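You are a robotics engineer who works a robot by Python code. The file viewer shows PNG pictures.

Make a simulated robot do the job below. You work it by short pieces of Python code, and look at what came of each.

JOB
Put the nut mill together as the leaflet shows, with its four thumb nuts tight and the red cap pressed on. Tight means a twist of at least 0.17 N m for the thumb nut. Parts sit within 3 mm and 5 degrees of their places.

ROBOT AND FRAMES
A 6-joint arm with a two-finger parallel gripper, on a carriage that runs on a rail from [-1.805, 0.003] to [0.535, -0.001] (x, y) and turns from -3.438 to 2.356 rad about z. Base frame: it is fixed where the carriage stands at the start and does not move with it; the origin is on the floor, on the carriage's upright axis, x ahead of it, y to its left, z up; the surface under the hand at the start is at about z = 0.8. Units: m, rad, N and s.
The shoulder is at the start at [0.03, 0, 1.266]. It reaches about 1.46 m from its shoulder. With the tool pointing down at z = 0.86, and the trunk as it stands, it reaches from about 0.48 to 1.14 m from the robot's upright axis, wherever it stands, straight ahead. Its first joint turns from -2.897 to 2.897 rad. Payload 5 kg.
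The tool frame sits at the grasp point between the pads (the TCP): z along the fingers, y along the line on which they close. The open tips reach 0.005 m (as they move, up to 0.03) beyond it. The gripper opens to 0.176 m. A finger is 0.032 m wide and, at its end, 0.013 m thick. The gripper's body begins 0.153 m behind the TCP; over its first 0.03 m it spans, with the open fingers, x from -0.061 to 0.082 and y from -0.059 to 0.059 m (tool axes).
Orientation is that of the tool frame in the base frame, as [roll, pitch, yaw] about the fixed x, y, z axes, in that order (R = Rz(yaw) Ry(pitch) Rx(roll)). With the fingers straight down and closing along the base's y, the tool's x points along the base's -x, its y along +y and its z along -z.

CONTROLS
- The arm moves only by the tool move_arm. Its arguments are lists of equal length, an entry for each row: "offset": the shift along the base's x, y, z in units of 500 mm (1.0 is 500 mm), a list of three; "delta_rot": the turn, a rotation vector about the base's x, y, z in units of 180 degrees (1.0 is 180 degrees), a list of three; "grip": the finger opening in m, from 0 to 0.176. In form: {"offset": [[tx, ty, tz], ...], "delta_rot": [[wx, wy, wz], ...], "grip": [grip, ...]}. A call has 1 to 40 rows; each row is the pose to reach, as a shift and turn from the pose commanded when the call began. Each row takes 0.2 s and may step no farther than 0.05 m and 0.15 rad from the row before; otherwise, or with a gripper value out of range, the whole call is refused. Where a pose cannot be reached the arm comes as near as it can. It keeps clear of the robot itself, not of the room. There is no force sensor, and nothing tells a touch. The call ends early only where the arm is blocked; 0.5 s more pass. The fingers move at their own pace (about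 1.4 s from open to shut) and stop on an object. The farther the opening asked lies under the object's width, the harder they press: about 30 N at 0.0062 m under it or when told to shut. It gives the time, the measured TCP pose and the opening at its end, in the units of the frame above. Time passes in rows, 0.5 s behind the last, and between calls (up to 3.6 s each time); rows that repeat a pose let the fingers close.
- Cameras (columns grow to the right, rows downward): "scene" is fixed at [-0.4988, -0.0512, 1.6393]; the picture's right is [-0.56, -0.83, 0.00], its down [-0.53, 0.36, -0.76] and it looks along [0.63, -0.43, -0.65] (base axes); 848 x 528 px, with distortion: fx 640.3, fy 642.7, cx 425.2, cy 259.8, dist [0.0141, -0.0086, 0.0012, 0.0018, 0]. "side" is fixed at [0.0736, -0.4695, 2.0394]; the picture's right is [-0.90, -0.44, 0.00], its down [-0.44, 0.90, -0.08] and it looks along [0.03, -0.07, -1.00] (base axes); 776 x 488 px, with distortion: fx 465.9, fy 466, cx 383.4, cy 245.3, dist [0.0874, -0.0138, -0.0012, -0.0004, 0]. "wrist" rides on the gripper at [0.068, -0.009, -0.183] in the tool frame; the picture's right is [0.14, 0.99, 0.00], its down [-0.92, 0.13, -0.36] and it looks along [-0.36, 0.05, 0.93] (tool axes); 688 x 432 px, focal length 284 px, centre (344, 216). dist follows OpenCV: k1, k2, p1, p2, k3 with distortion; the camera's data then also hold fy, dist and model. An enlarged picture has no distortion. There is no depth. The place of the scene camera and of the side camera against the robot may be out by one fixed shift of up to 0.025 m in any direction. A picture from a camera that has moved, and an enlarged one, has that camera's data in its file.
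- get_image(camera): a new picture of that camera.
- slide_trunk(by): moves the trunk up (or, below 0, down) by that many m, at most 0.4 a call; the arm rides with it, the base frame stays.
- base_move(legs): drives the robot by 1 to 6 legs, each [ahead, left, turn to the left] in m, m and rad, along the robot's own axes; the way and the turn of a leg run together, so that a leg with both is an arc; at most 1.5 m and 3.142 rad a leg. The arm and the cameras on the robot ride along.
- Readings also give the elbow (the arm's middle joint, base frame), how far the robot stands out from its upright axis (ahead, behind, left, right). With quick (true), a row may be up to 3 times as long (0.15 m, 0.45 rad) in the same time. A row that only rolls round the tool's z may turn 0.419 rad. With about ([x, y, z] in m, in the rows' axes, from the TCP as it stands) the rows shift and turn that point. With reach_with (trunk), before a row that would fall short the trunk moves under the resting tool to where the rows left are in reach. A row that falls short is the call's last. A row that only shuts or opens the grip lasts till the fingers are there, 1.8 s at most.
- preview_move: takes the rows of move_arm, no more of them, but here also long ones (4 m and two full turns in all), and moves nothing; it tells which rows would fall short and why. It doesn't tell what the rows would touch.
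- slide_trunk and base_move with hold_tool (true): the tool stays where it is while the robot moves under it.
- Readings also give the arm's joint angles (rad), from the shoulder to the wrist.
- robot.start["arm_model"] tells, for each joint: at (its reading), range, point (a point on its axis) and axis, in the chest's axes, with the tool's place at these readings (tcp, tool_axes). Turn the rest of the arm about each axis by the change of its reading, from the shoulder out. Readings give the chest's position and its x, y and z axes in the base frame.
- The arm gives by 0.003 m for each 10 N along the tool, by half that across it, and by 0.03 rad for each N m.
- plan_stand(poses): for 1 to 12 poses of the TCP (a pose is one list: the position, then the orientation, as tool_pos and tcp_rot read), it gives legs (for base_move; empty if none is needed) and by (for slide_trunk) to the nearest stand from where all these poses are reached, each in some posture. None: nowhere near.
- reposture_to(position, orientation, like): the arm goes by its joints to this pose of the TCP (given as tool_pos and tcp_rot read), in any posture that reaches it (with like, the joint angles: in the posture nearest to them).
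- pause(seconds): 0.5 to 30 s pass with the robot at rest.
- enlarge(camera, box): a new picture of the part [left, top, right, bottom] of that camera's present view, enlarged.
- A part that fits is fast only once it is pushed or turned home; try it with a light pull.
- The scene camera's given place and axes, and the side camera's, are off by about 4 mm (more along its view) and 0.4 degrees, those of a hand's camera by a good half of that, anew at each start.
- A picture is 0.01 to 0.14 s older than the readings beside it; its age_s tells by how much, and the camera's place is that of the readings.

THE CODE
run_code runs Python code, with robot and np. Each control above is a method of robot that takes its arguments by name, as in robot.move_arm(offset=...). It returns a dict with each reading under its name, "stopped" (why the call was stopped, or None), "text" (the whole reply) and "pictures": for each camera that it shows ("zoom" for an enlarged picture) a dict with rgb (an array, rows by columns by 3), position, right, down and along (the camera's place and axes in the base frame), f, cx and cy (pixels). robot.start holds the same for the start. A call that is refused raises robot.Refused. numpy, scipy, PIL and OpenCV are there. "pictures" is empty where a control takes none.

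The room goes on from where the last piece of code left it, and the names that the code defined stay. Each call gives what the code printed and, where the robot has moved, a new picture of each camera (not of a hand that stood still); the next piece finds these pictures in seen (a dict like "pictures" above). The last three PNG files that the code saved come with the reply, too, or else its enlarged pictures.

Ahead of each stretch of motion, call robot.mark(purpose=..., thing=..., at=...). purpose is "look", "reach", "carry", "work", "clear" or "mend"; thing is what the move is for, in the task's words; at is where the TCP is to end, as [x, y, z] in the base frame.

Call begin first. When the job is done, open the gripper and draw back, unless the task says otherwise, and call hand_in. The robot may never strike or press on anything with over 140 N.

Request:
begin()

```text
The code runs in /workdir/runs/start0.
time: 0.0
tool_pos: [-0.4535, -0.442, 1.1504]
tcp_rot: [3.141, -0.001, -3.141]
opening: 0.1758
joint angles: [2.4, 0.464, 0.0, 2.018, 0.0, 0.66, -2.4]
elbow: [-0.215, -0.2228, 1.8257]
trunk travel left (down, up): [-0.233, 0.117]
robot x, y, heading: [0.0053, -0.0002, -0.002]
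stands out: [0.765, 2.035, 0.257, 0.562]
chest position: [0.0002, -0.0001, 1.266]
chest axes: [[1.0, 0.0, 0.0], [0.0, 1.0, 0.0], [0.0, 0.0, 1.0]]
at 0 s; pictures: scene, wrist, side
```

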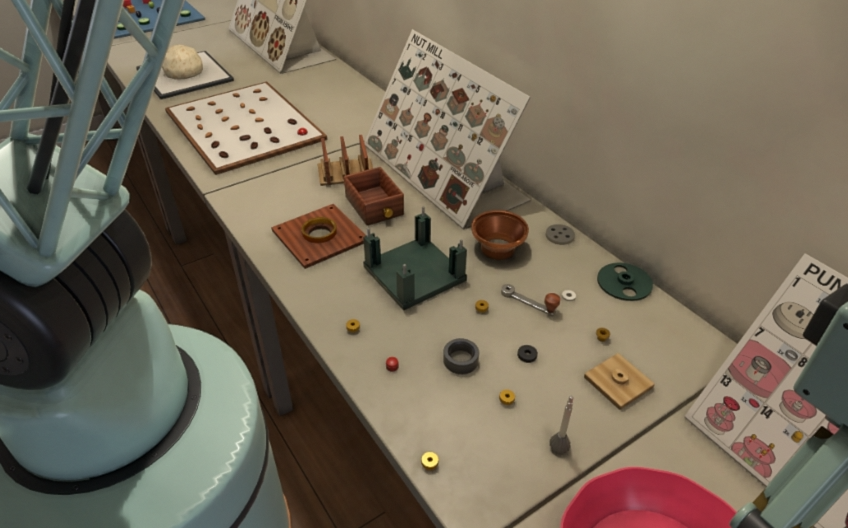

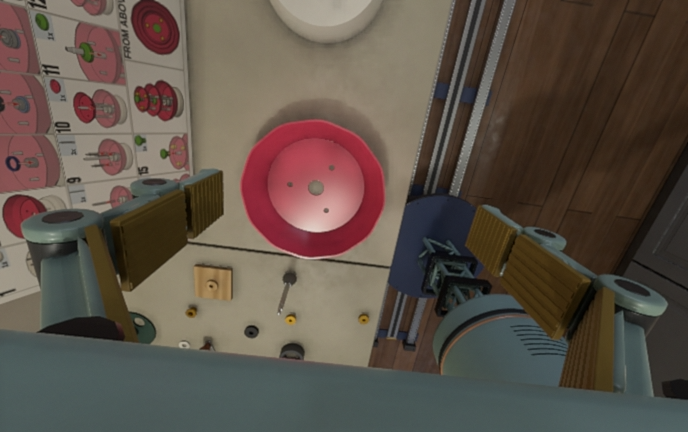

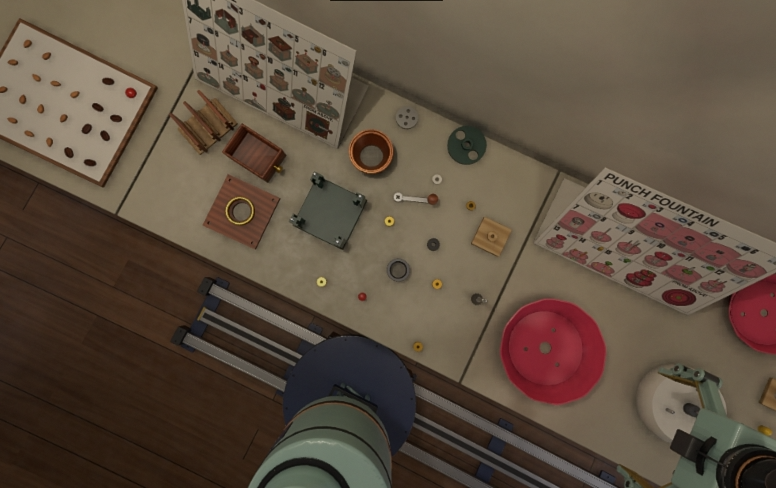

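```python
import json
print({k:v for k,v in robot.start.items() if k not in ('pictures',)})
for c,p in robot.start['pictures'].items():
    print(c,{k:v for k,v in p.items() if k!='rgb'})
r=robot.enlarge(camera='scene',box=[360,20,540,230])
from PIL import Image
print(r['pictures']['zoom']['rgb'].shape)
```

```text
{'stopped': None, 'text': 'time: 0.0\ntool_pos: [-0.4535, -0.442, 1.1504]\ntcp_rot: [3.141, -0.001, -3.141]\nopening: 0.1758\njoint angles: [2.4, 0.464, 0.0, 2.018, 0.0, 0.66, -2.4]\nelbow: [-0.215, -0.2228, 1.8257]\ntrunk travel left (down, up): [-0.233, 0.117]\nrobot x, y, heading: [0.0053, -0.0002, -0.002]\nstands out: [0.765, 2.035, 0.257, 0.562]\nchest position: [0.0002, -0.0001, 1.266]\nchest axes: [[1.0, 0.0, 0.0], [0.0, 1.0, 0.0], [0.0, 0.0, 1.0]]', 'time': 0.0, 'tool_pos': [-0.4535, -0.442, 1.1504], 'tcp_rot': [3.141, -0.001, -3.141], 'opening': 0.1758, 'joint angles': [2.4, 0.464, 0.0, 2.018, 0.0, 0.66, -2.4], 'elbow': [-0.215, -0.2228, 1.8257], 'trunk travel left (down, up)': [-0.233, 0.117], 'robot x, y, heading': [0.0053, -0.0002, -0.002], 'stands out': [0.765, 2.035, 0.257, 0.562], 'chest position': [0.0002, -0.0001, 1.266], 'chest axes': [[1.0, 0.0, 0.0], [0.0, 1.0, 0.0], [0.0, 0.0, 1.0]], 'arm_model': {'at': [2.40018, 0.46408, 0.0, 2.01812, -0.00017, 0.65939, -2.40018], 'range': [[-2.86234, 2.86234], [-1.46608, 2.05949], [0.0, 0.0], [0.03491, 2.56563], [-2.86234, 2.86234], [-2.00713, 2.00713], [-3.00197, 3.00197]], 'point': [[0.03, 0.0, -0.178], [0.03, 0.0, 0.0], [-0.0343, -0.0589, 0.1743], [-0.2141, -0.2235, 0.5608], [-0.3084, -0.3098, 0.4694], [-0.4529, -0.4422, 0.2166], [-0.4529, -0.4422, 0.1466]], 'axis': [[0.0, 0.0, -1.0], [0.6753, -0.7375, 0.0], [0.0, 0.0, 0.0], [0.6753, -0.7375, 0.0], [-0.4519, -0.4138, -0.7903], [0.6754, -0.7375, -0.0001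], [-0.0001, 0.0, -1.0]], 'slides': [False, False, False, False, False, False, False], 'tcp': [-0.4529, -0.4422, -0.1164], 'tool_axes': [[-1.0, -0.0001, 0.0001], [-0.0001, 1.0, 0.0], [-0.0001, 0.0, -1.0]]}}
scene {'position': array([-0.4988, -0.0512,  1.6393]), 'right': array([-0.5609, -0.8279,  0.    ]), 'down': array([-0.5345,  0.3621, -0.7637]), 'along': array([ 0.6322, -0.4284, -0.6456]), 'f': 640.3, 'cx': 425.2, 'cy': 259.8, 'fy': 642.7, 'dist': array([ 0.0141, -0.0086,  0.0012,  0.0018,  0.    ]), 'model': 'radial', 'age_s': 0.025}
wrist {'position': array([-0.5212, -0.453 ,  1.3338]), 'right': array([-1.381e-01,  9.904e-01, -1.000e-04]), 'down': array([0.9228, 0.1288, 0.3632]), 'along': array([ 0.3598,  0.05  , -0.9316]), 'f': 284.1, 'cx': 344.0, 'cy': 216.0, 'age_s': 0.033}
side {'position': array([ 0.0736, -0.4695,  2.0394]), 'right': array([-0.8985, -0.439 ,  0.    ]), 'down': array([-0.4377,  0.896 , -0.0751]), 'along': array([ 0.033 , -0.0675, -0.9972]), 'f': 465.9, 'cx': 383.4, 'cy': 245.3, 'fy': 466.0, 'dist': array([ 0.0874, -0.0138, -0.0012, -0.0004,  0.    ]), 'model': 'radial', 'age_s': 0.041}
(527, 848, 3)
at 0 s; pictures: 002_zoom.png
```

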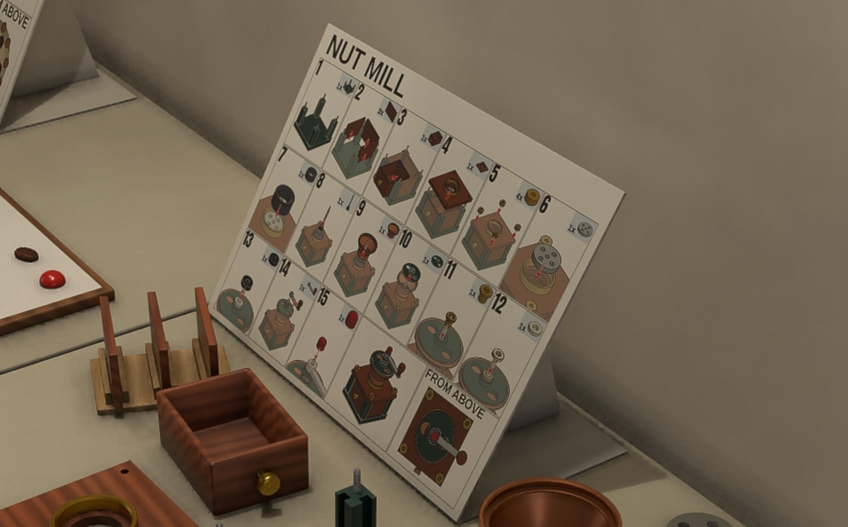

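```python
import cv2, numpy as np
from PIL import Image
def zoom(cam,box):
    return robot.enlarge(camera=cam,box=[float(b) for b in box])['pictures']['zoom']
def save(name,a):
    Image.fromarray(np.clip(a,0,255).astype(np.uint8)).save(name)
def proj(p,X):
    X=np.atleast_2d(np.array(X,float))-p['position']
    x=X@p['right']/(X@p['along']); y=X@p['down']/(X@p['along'])
    if p.get('dist') is not None:
        k1,k2,p1,p2,k3=p['dist']; r2=x*x+y*y; k=1+k1*r2+k2*r2**2+k3*r2**3
        x,y=x*k+2*p1*x*y+p2*(r2+2*x*x), y*k+p1*(r2+2*y*y)+2*p2*x*y
    return np.stack([p['f']*x+p['cx'],p.get('fy',p['f'])*y+p['cy']],-1)
def ray(p,u,v):
    x=(u-p['cx'])/p['f']; y=(v-p['cy'])/p.get('fy',p['f'])
    if p.get('dist') is not None:
        x,y=cv2.undistortPoints(np.array([[[x,y]]],float),np.eye(3),np.array(p['dist'],float))[0,0]
    d=p['along']+x*p['right']+y*p['down']
    return d/np.linalg.norm(d)
def onz(p,u,v,z):
    d=ray(p,u,v); return p['position']+d*(z-p['position'][2])/d[2]
def tri(obs):
    A=np.zeros((3,3));b=np.zeros(3)
    for p,u,v in obs:
        d=ray(p,u,v);M=np.eye(3)-np.outer(d,d);A+=M;b+=M@p['position']
    X=np.linalg.solve(A,b)
    return X,[float(np.linalg.norm(np.cross(X-p['position'],ray(p,u,v)))) for p,u,v in obs]
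S0=robot.start['pictures']['scene']; D0=robot.start['pictures']['side']
z=r['pictures']['zoom']; print({k:v for k,v in z.items() if k!='rgb'})
# leaflet corners
zc=[(329,23),(625,192),(457,521),(209,317)]
cs=[onz(z,457,521,0.8),onz(z,209,317,0.8)]
print(cs)
tiles=[zoom('scene',[u,v,u+120,v+75]) for u in (355,420) for v in (20,70,120,160)]
print({k:v for k,v in tiles[0].items() if k!='rgb'})
# mosaic by ray homography
src=np.array(zc,np.float32); W,Hh=2400,1700
H=cv2.getPerspectiveTransform(np.array([[0,0],[W,0],[W,Hh],[0,Hh]],np.float32),src)
uu,vv=np.meshgrid(np.arange(W),np.arange(Hh))
q=cv2.perspectiveTransform(np.stack([uu,vv],-1).astype(np.float32).reshape(1,-1,2),H)[0]
X=z['position']+z['along']+np.outer((q[:,0]-z['cx'])/z['f'],z['right'])+np.outer((q[:,1]-z['cy'])/z['f'],z['down'])
acc=np.zeros((Hh,W,3));ws=np.zeros((Hh,W,1))+1e-6
for t in tiles:
    m=proj(t,X).reshape(Hh,W,2).astype(np.float32)
    h,w=t['rgb'].shape[:2]
    wt=np.clip(np.minimum(np.minimum(m[...,0],w-1-m[...,0]),np.minimum(m[...,1],h-1-m[...,1])),0,60)[...,None]
    acc+=wt*cv2.remap(t['rgb'],m[...,0],m[...,1],cv2.INTER_CUBIC);ws+=wt
LEAF=acc/ws*1.45
save('l1.png',LEAF[150:700]);save('l2.png',LEAF[650:1200]);save('l3.png',LEAF[1130:1700])
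```

```text
{'position': array([-0.4988, -0.0512,  1.6393]), 'right': array([-0.5609, -0.8279,  0.    ]), 'down': array([-0.5345,  0.3621, -0.7637]), 'along': array([ 0.6322, -0.4284, -0.6456]), 'f': 1612.8, 'cx': 361.8, 'cy': 601.5, 'age_s': 0.025}
[array([ 0.36576768, -0.73556856,  0.8       ]), array([ 0.78200609, -0.73107121,  0.8       ])]
{'position': array([-0.4988, -0.0512,  1.6393]), 'right': array([-0.5609, -0.8279,  0.    ]), 'down': array([-0.5345,  0.3621, -0.7637]), 'along': array([ 0.6322, -0.4284, -0.6456]), 'f': 4512.6, 'cx': 496.5, 'cy': 1683.2, 'age_s': 0.025}
at 0 s; pictures: none, as the robot has not moved
```

View /workdir/runs/start0/l1.png

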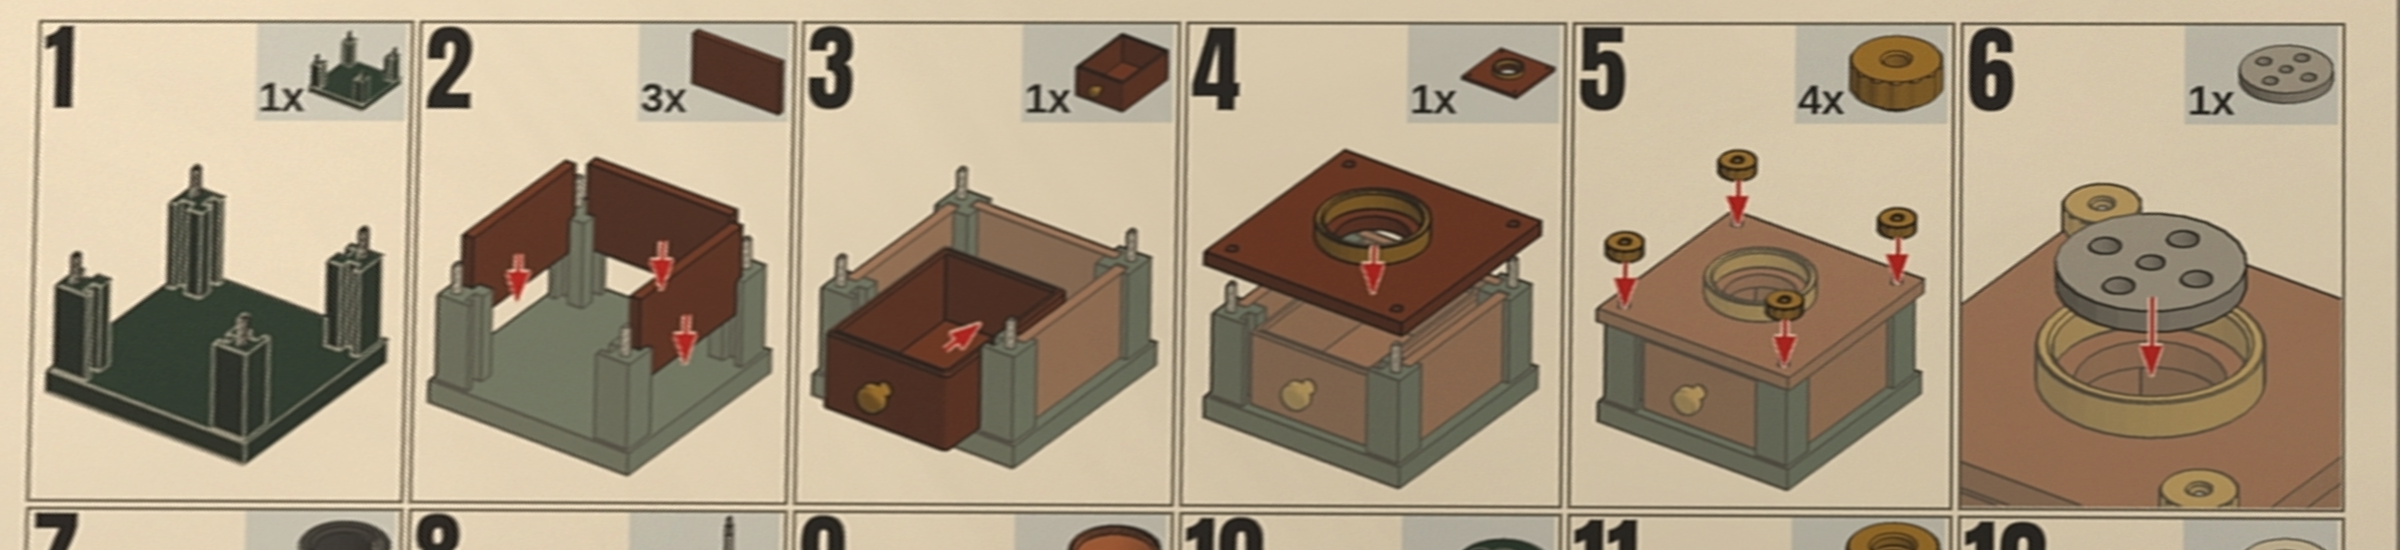

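View /workdir/runs/start0/l2.png

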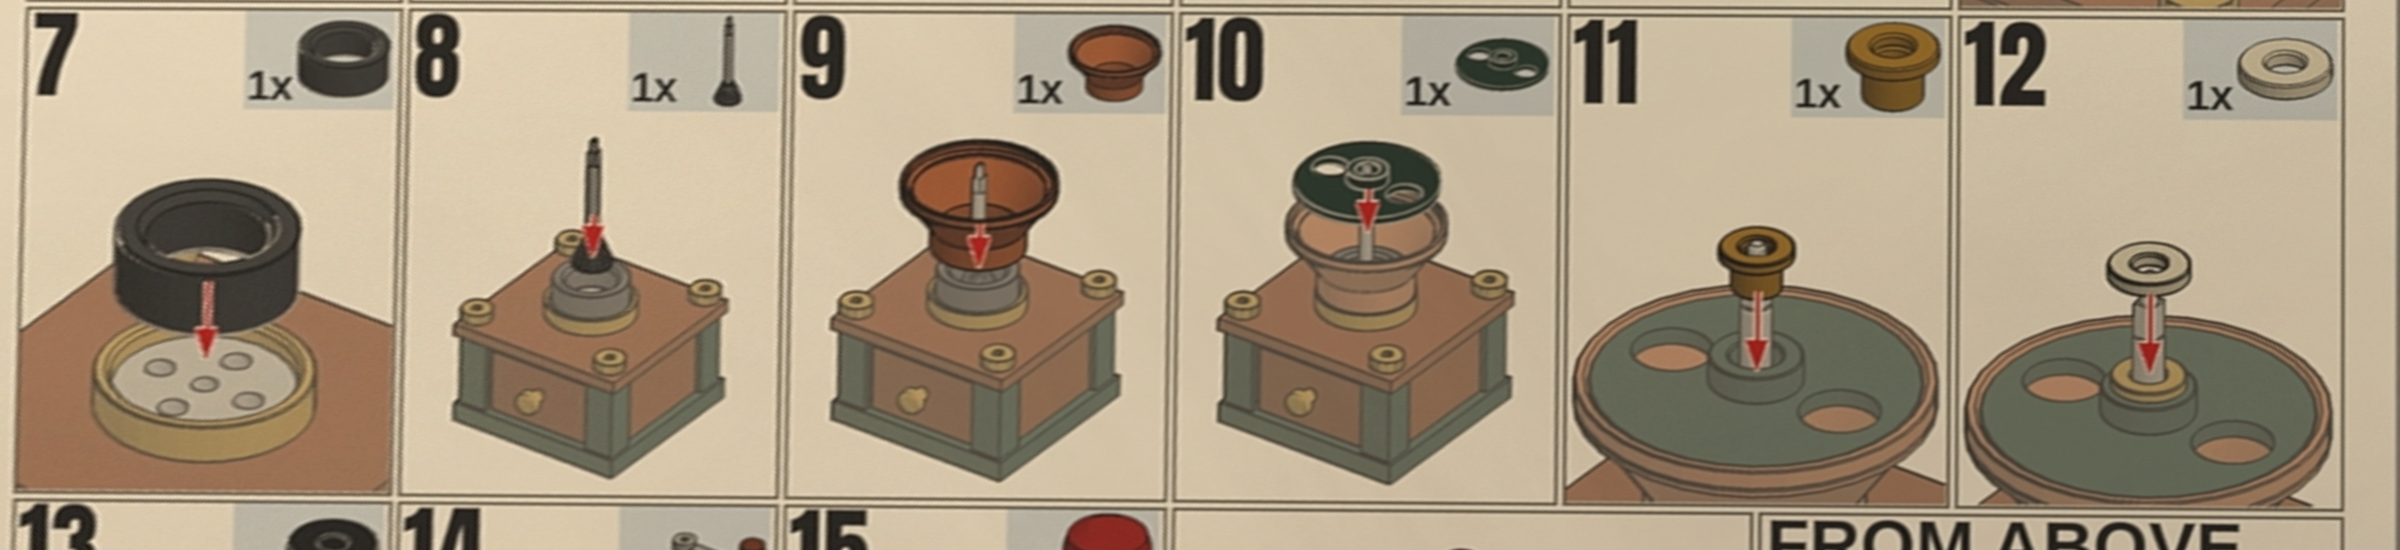

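View /workdir/runs/start0/l3.png

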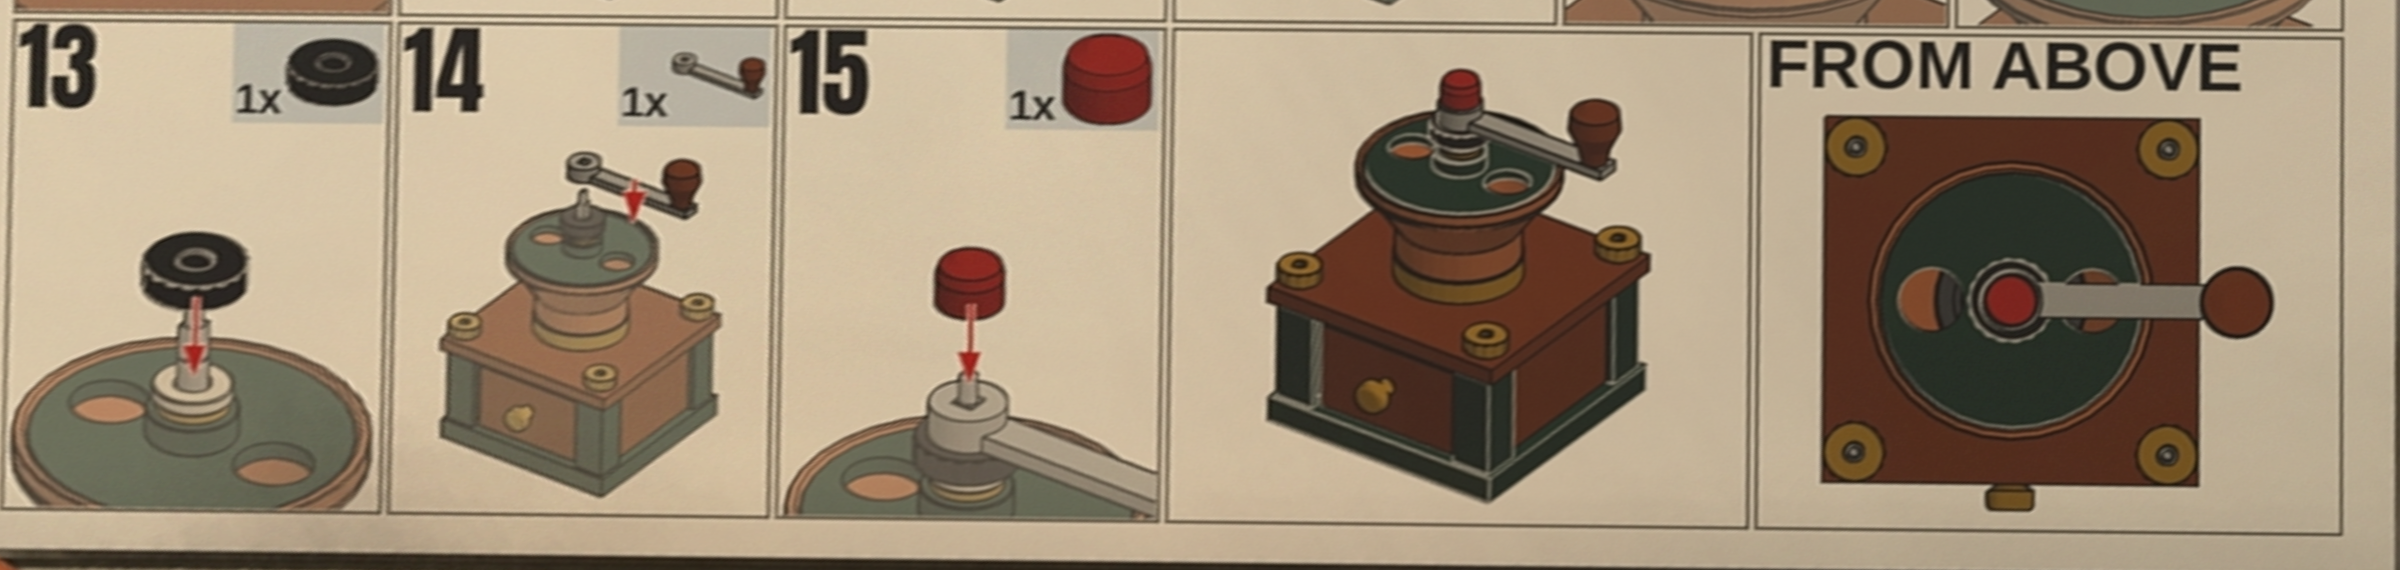

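```python
import os
def show(name,ims,gain=1.0,cols=2):
    ims=[(i['rgb'] if isinstance(i,dict) else i) for i in ims]
    h=max(i.shape[0] for i in ims);w=max(i.shape[1] for i in ims)
    rows=(len(ims)+cols-1)//cols
    o=np.zeros((rows*h,cols*w if len(ims)>1 else w,3))
    for k,i in enumerate(ims):
        o[(k//cols)*h:(k//cols)*h+i.shape[0],(k%cols)*w:(k%cols)*w+i.shape[1]]=i
    save(name,o*gain)
Z={}
Z['s_base']=zoom('scene',[335,200,495,310]);Z['s_rack']=zoom('scene',[295,125,435,230])
Z['s_shaft']=zoom('scene',[500,345,680,465]);Z['s_crank']=zoom('scene',[465,200,665,345])
show('a.png',[Z['s_base'],Z['s_rack'],Z['s_shaft'],Z['s_crank']],1.4)
Z['d_base']=zoom('side',[265,165,395,255]);Z['d_rack']=zoom('side',[160,85,300,190])
Z['d_shaft']=zoom('side',[380,210,540,320]);Z['d_crank']=zoom('side',[340,100,510,230])
show('b.png',[Z['d_base'],Z['d_rack'],Z['d_shaft'],Z['d_crank']],1.5)
print(os.getcwd())
```

```text
/workdir/runs/start0
at 0 s; pictures: a.png, b.png
```

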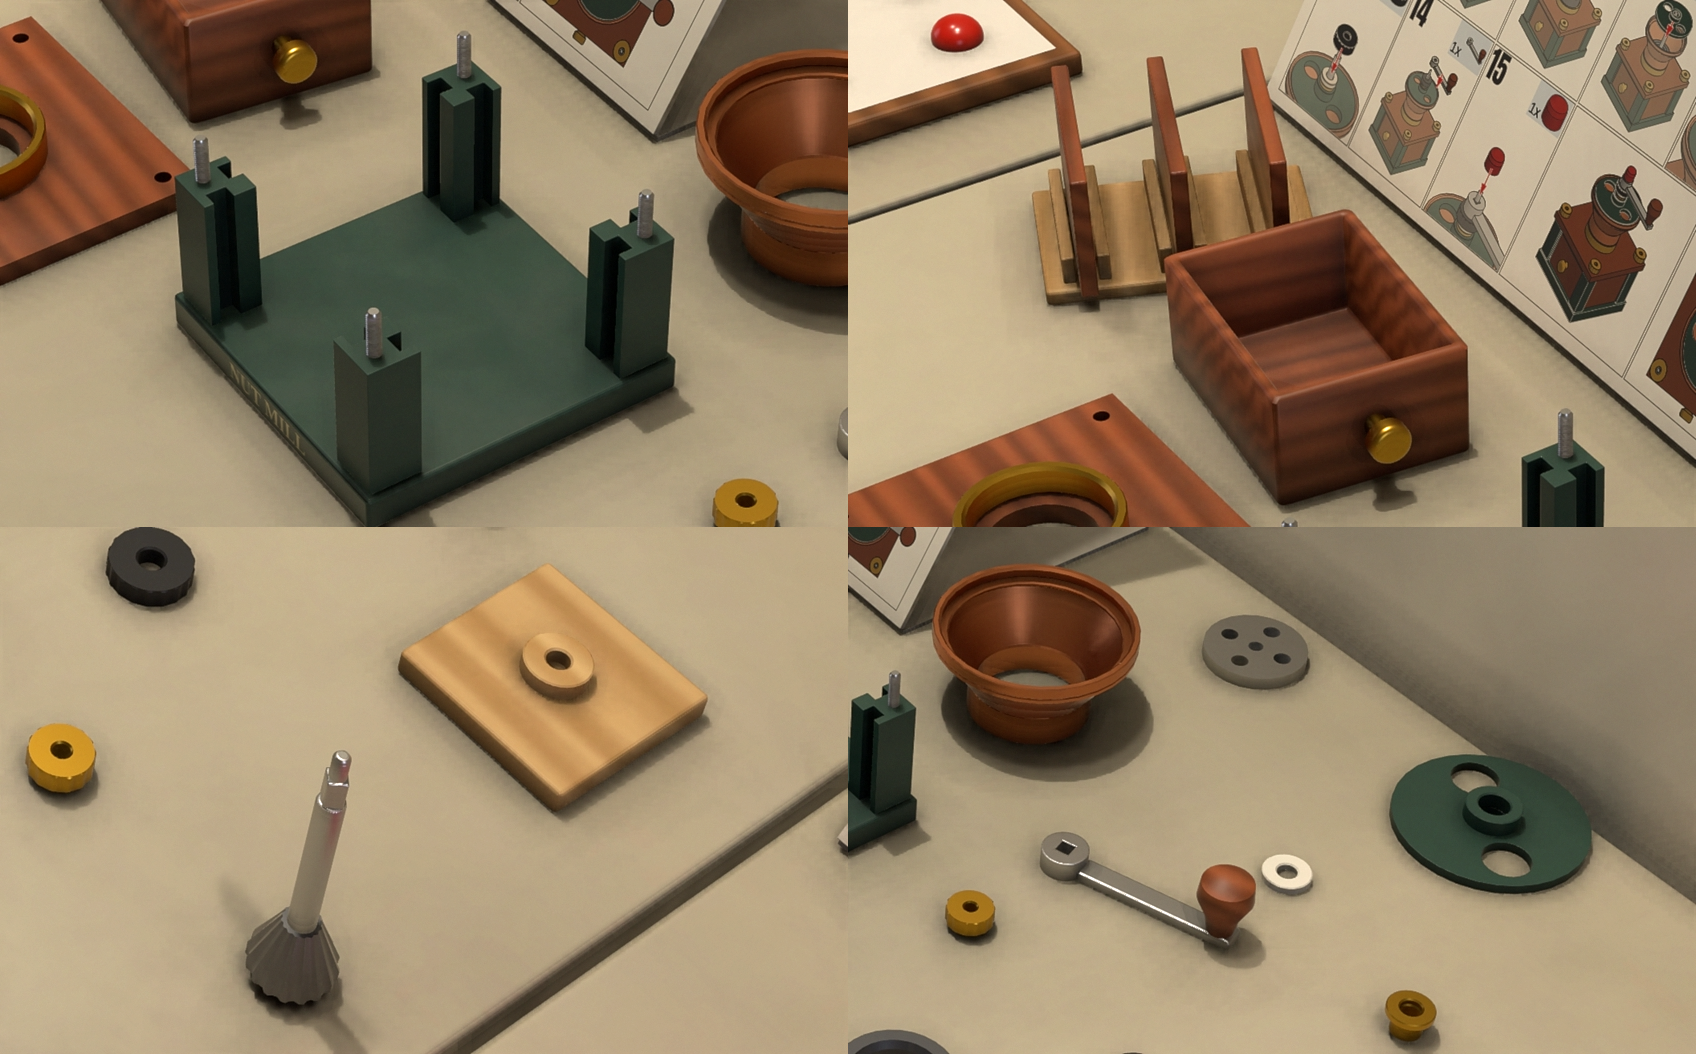

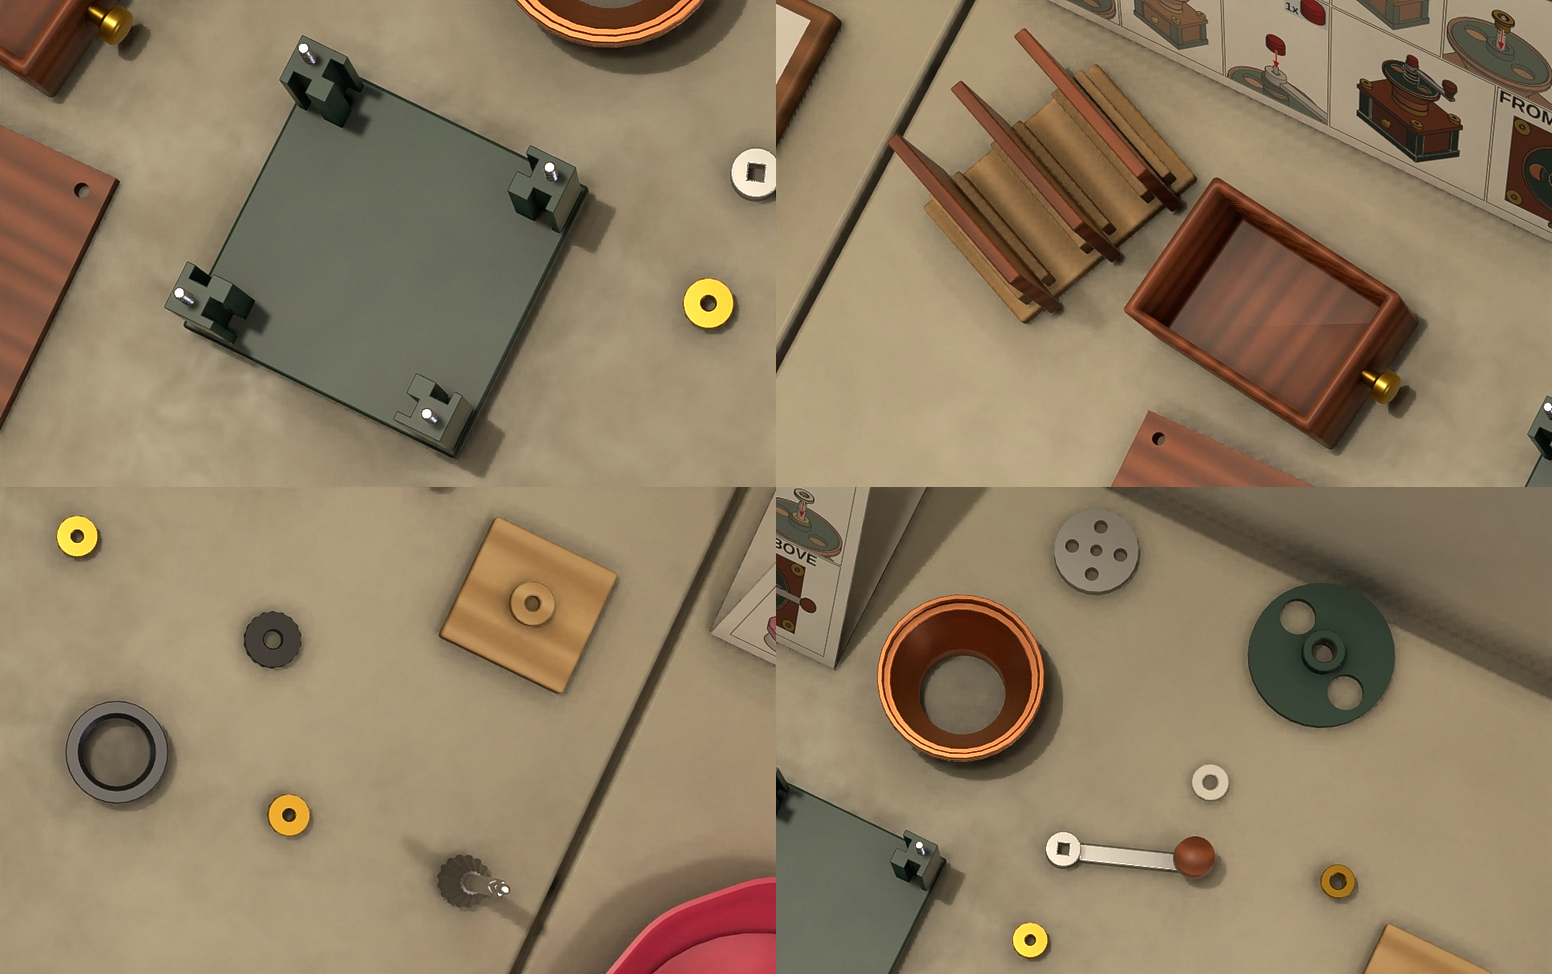

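```python
Z['s_sh2']=zoom('scene',[520,390,610,462]);Z['s_ring']=zoom('scene',[370,320,490,395])
Z['s_top']=zoom('scene',[260,195,380,275]);Z['s_bush']=zoom('scene',[530,270,650,350])
show('a.png',[Z['s_sh2'],Z['s_ring'],Z['s_top'],Z['s_bush']],1.4)
Z['d_sh2']=zoom('side',[450,280,510,318]);Z['d_ring']=zoom('side',[305,250,450,360])
Z['d_top']=zoom('side',[180,168,305,252]);Z['d_cr2']=zoom('side',[380,170,460,230])
show('b.png',[Z['d_sh2'],Z['d_ring'],Z['d_top'],Z['d_cr2']],1.5)
save('c.png',np.hstack([cv2.resize(LEAF[650:1150,390:790],None,fx=2,fy=2,interpolation=cv2.INTER_CUBIC),cv2.resize(LEAF[1150:1650,390:1170],None,fx=2,fy=2,interpolation=cv2.INTER_CUBIC)]))
```

```text
at 0 s; pictures: a.png, b.png
```

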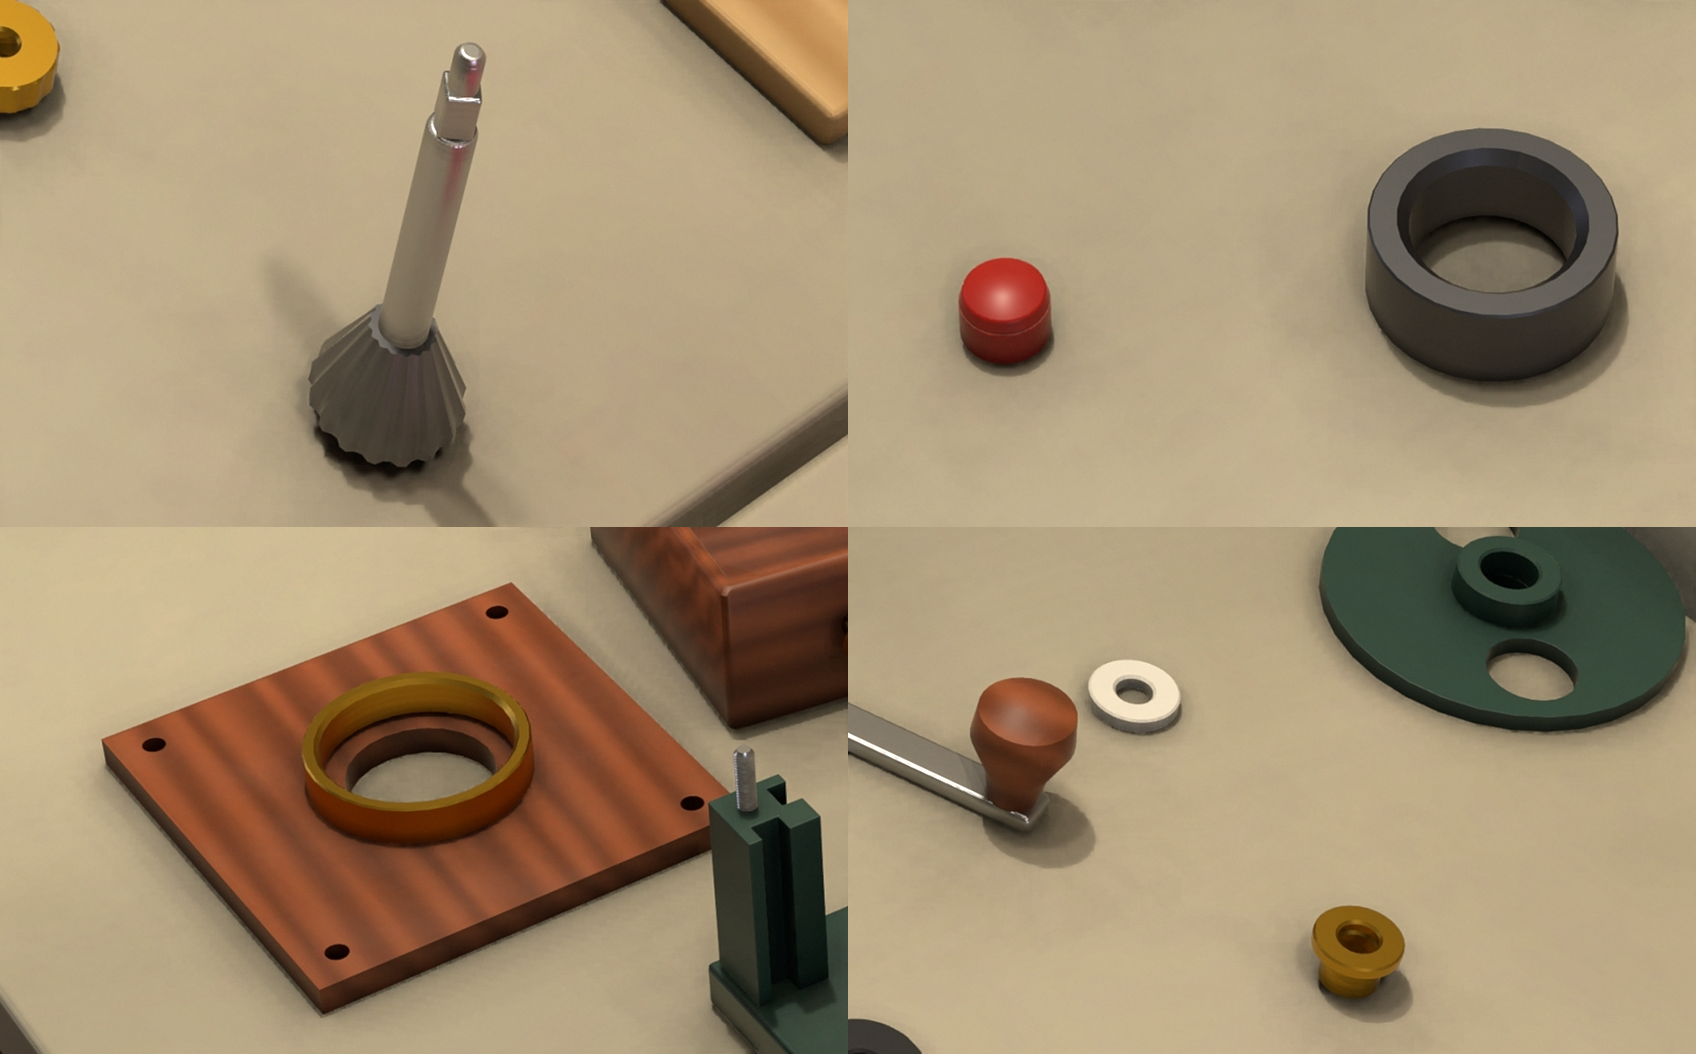

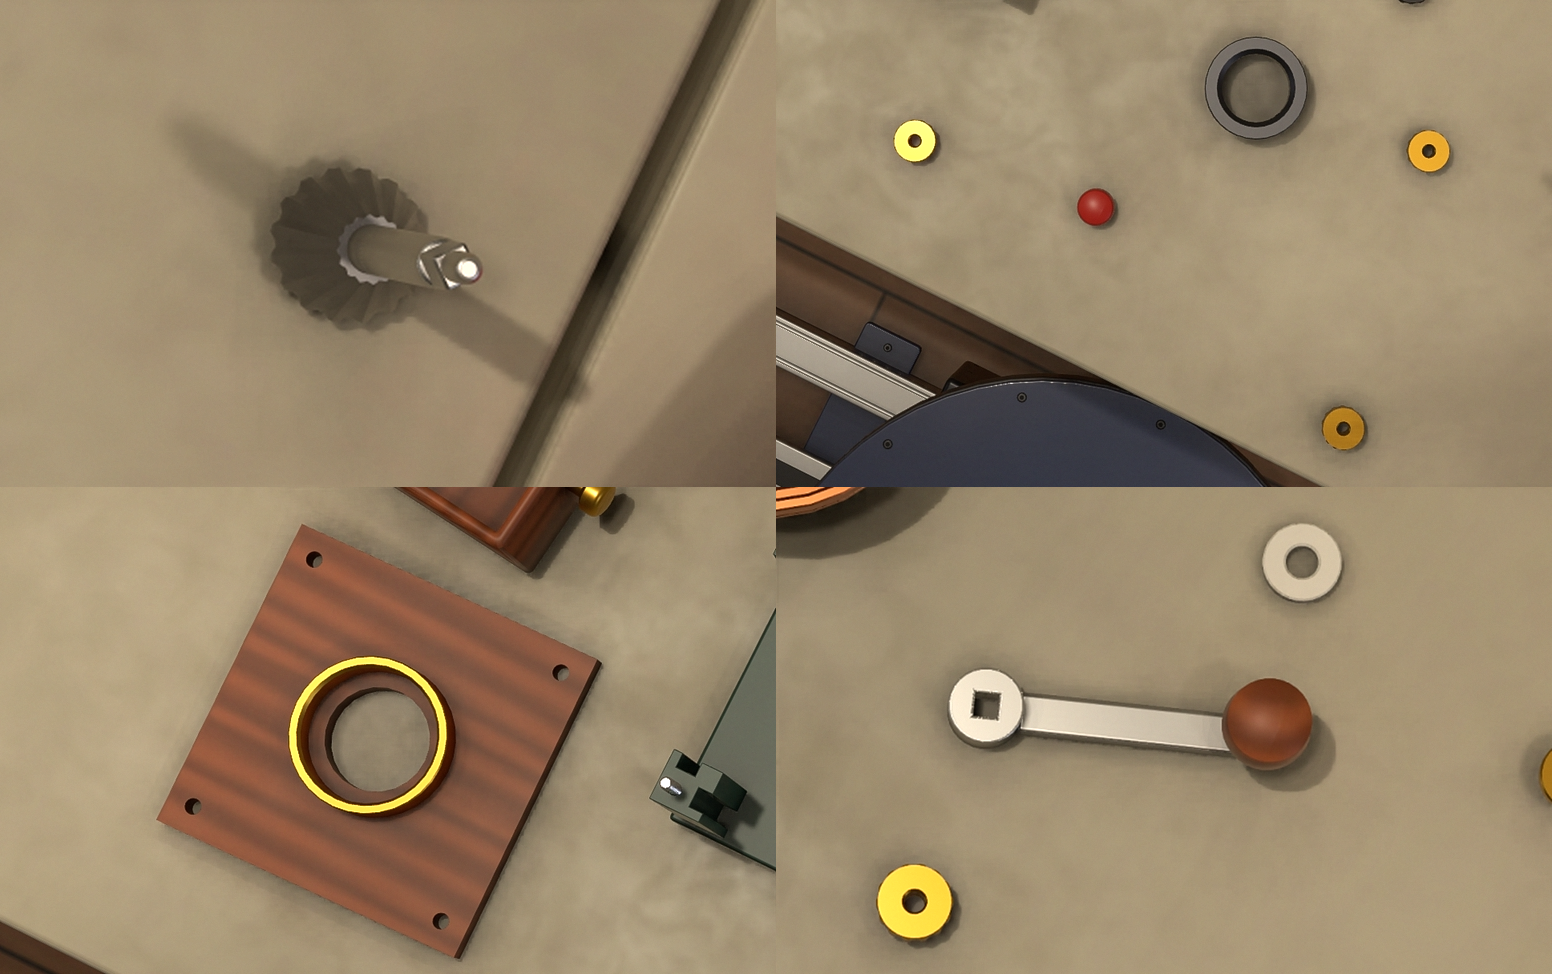

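View /workdir/runs/start0/c.png

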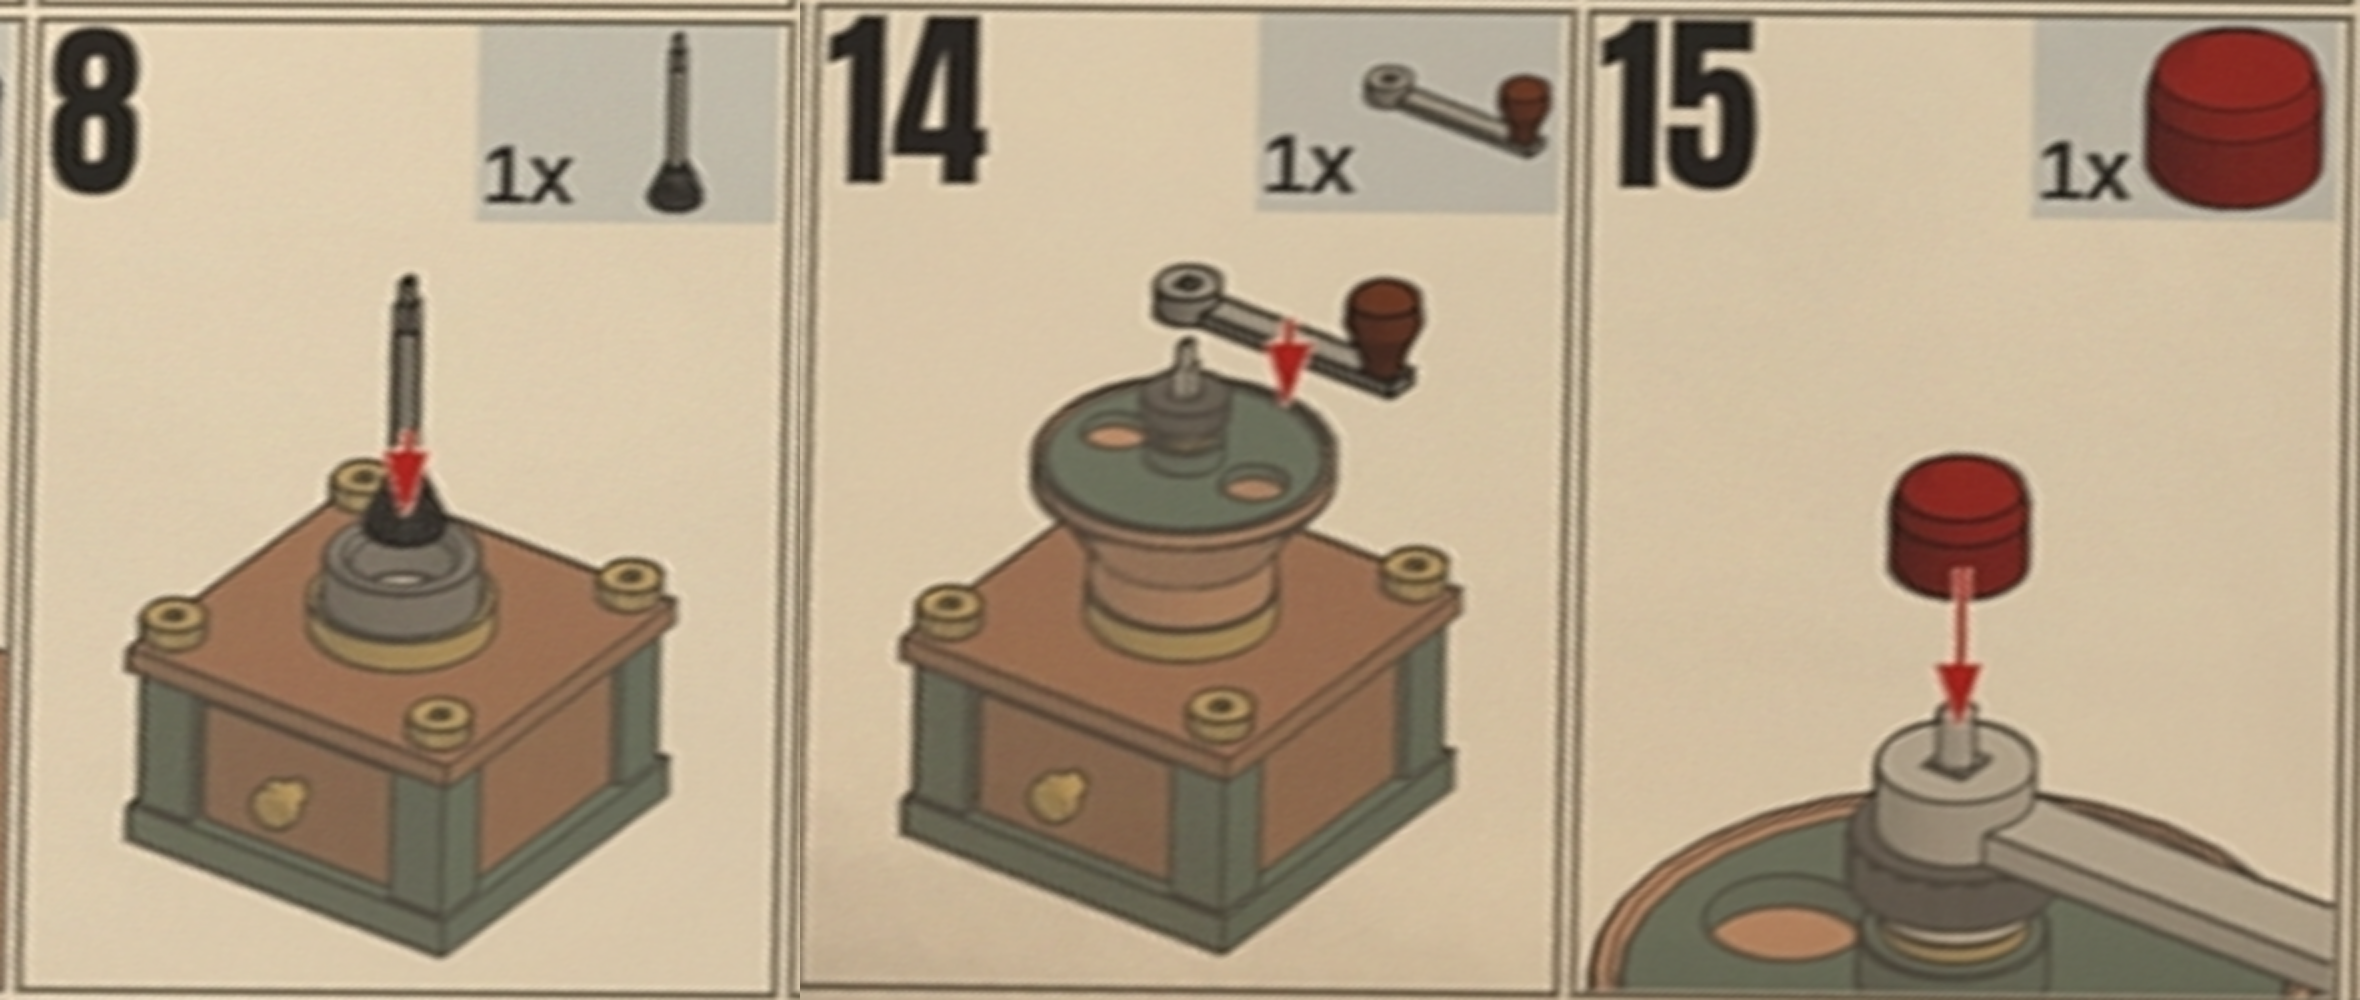

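```python
np.set_printoptions(precision=4,suppress=True,linewidth=160)
def sp(n,u,v): return (Z[n],u%848,v%527)
def dp(n,u,v): return (Z[n],u%776,v%487)
C={
'studA':[sp('s_base',463,35),dp('d_base',303,47)],
'studB':[sp('s_base',646,193),dp('d_base',550,167)],
'studC':[sp('s_base',374,312),dp('d_base',427,414)],
'studD':[sp('s_base',201,141),dp('d_base',179,293)],
'nut1':[sp('s_base',745,499),dp('d_base',708,302)],
'nut2':[sp('s_shaft',61,749),dp('d_shaft',289,815)],
'wheel':[sp('s_shaft',151,559),dp('d_shaft',272,639)],
'stand':[sp('s_shaft',558,659),dp('d_shaft',532,603)],
'shafttop':[sp('s_sh2',471,51),dp('d_sh2',468,269)],
'cap':[sp('s_ring',1004,288),dp('d_ring',1095,206)],
'ring':[sp('s_ring',1492,221),dp('d_ring',1256,88)],
'h1':[sp('s_top',497,612),dp('d_top',314,559)],
'h2':[sp('s_top',692,803),dp('d_top',560,673)],
'h3':[sp('s_top',337,952),dp('d_top',440,921)],
'h4':[sp('s_top',154,745),dp('d_top',193,806)],
'collar':[sp('s_top',418,741),dp('d_top',368,735)],
'washer':[sp('s_bush',1134,689),dp('d_cr2',1302,562)],
'bush':[sp('s_bush',1359,937),dp('d_crank',1338,881)],
'lid':[sp('s_bush',1509,570),dp('d_crank',1324,651)],
'sieve':[sp('s_crank',1256,646),dp('d_crank',1096,550)],
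'hub':[sp('s_crank',1065,848),dp('d_cr2',986,705)],
'knob':[sp('s_bush',1025,711),dp('d_cr2',1270,722)],
'hopper':[sp('s_crank',1037,623),dp('d_crank',961,677)],
'dr1':[sp('s_rack',1168,260),dp('d_rack',1128,309)],
'dr2':[sp('s_rack',1348,212),dp('d_rack',1217,180)],
'dr3':[sp('s_rack',1465,347),dp('d_rack',1398,295)],
'dr4':[sp('s_rack',1277,399),dp('d_rack',1310,424)],
'p1a':[sp('s_rack',1058,67),dp('d_rack',894,138)],
'p1b':[sp('s_rack',1078,182),dp('d_rack',1019,282)],
'p2a':[sp('s_rack',1154,58),dp('d_rack',956,85)],
'p2b':[sp('s_rack',1179,173),dp('d_rack',1082,230)],
'p3a':[sp('s_rack',1249,49),dp('d_rack',1019,33)],
'p3b':[sp('s_rack',1278,163),dp('d_rack',1144,178)],
}
P0={}
for k,o in C.items():
    P0[k],e=tri(o);print(k,P0[k],np.round(e[0]*2000,1))
print(onz(D0,321,282,0.81),onz(D0,418,346,0.81))
```

```text
studA [ 0.3433 -0.6245  0.9115] 12.7
studB [ 0.2188 -0.6244  0.9119] 12.6
studC [ 0.2183 -0.5005  0.9121] 11.4
studD [ 0.3426 -0.5005  0.911 ] 11.2
nut1 [ 0.1321 -0.6107  0.8275] 13.0
nut2 [-0.0513 -0.5174  0.8277] 12.5
wheel [ 0.0018 -0.6066  0.8229] 12.5
stand [-0.1246 -0.6913  0.833 ] 13.1
shafttop [-0.1604 -0.528   0.9331] 11.8
cap [ 0.1084 -0.4035  0.8291] 11.8
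ring [ 0.0549 -0.5058  0.838 ] 12.2
h1 [ 0.5518 -0.5237  0.8266] 12.8
h2 [ 0.4282 -0.5265  0.8261] 12.2
h3 [ 0.4253 -0.403   0.8257] 11.8
h4 [ 0.5487 -0.4001  0.8262] 12.4
collar [ 0.4884 -0.4635  0.839 ] 11.8
washer [ 0.0678 -0.7665  0.8198] 13.5
bush [-0.0411 -0.7406  0.8294] 13.5
lid [ 0.0369 -0.8827  0.8297] 13.9
sieve [ 0.2118 -0.8802  0.8229] 13.6
hub [ 0.139  -0.6779  0.8265] 13.1
knob [ 0.055  -0.7077  0.8526] 13.5
hopper [ 0.2493 -0.7447  0.8731] 12.6
dr1 [ 0.583  -0.5777  0.8697] 13.3
dr2 [ 0.5724 -0.6629  0.87  ] 13.4
dr3 [ 0.4543 -0.6492  0.8697] 13.5
dr4 [ 0.4647 -0.5644  0.8703] 13.9
p1a [ 0.7337 -0.6037  0.8856] 14.2
p1b [ 0.6348 -0.563   0.8877] 14.0
p2a [ 0.7173 -0.645   0.8852] 13.4
p2b [ 0.6176 -0.6036  0.8873] 13.1
p3a [ 0.6999 -0.6858  0.8853] 12.9
p3b [ 0.6006 -0.644   0.8873] 12.5
[ 0.219 -0.394  0.81 ] [-0.0814 -0.3568  0.81  ]
at 0 s; pictures: none, as the robot has not moved
```

```python
from scipy.spatial.transform import Rotation as Rot
def Rpsi(psi):
    return Rot.from_euler('xyz',[np.pi,0,np.pi+np.radians(psi)])
def pose(p,psi): return [float(x) for x in p]+[float(x) for x in Rpsi(psi).as_euler('xyz')]
print(robot.plan_stand(poses=[pose([0.68,-0.58,0.88],-22),pose([0.488,-0.463,0.84],-90),pose([0.219,-0.394,0.83],-90),pose([-0.081,-0.357,0.83],-90),pose([0.108,-0.403,0.83],-90),pose([0.037,-0.883,0.83],-90),pose([-0.16,-0.53,0.9],-90),pose([0.28,-0.56,1.1],-90),pose([0.488,-0.463,0.97],-90)]))
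print(tri([(z,625,192),(D0,355,50)]),tri([(z,457,521),(D0,337,146)]))
for uv in [(400,92),(555,171),(480,131)]: print('table back',onz(D0,*uv,0.8))
for uv in [(120,215),(461,382)]: print('table front',onz(D0,*uv,0.8))
W0=robot.start['pictures']['wrist']
Z['w0_l']=zoom('wrist',[10,140,260,340]);Z['w0_r']=zoom('wrist',[440,180,688,380]);Z['w0_p']=zoom('wrist',[160,250,400,380]);Z['s_hand']=zoom('scene',[640,250,848,528])
show('a.png',[Z['w0_l'],Z['w0_r'],Z['w0_p'],Z['s_hand']],1.3)
Z['d_hand']=zoom('side',[590,350,776,488]);Z['d_wall']=zoom('side',[330,0,640,200])
show('b.png',[Z['d_hand'],Z['d_wall']],1.5)
```

```text
{'stopped': None, 'text': 'legs: [[0.0768, -0.0001, 0.0]]\nby: 0.1', 'legs': [[0.0768, -0.0001, 0.0]], 'by': 0.1, 'pictures': {}}
(array([ 0.3436, -0.8749,  1.0753]), [0.005368899356823831, 0.005368899356823986]) (array([ 0.3461, -0.73  ,  0.8149]), [0.007840419655582563, 0.00784041965558256])
table back [ 0.2568 -0.947   0.8   ]
table back [-0.2092 -0.9322  0.8   ]
table back [ 0.0162 -0.9448  0.8   ]
table front [ 0.7673 -0.3223  0.8   ]
table front [-0.2216 -0.3227  0.8   ]
at 0 s; pictures: scene, wrist, side, a.png, b.png
```

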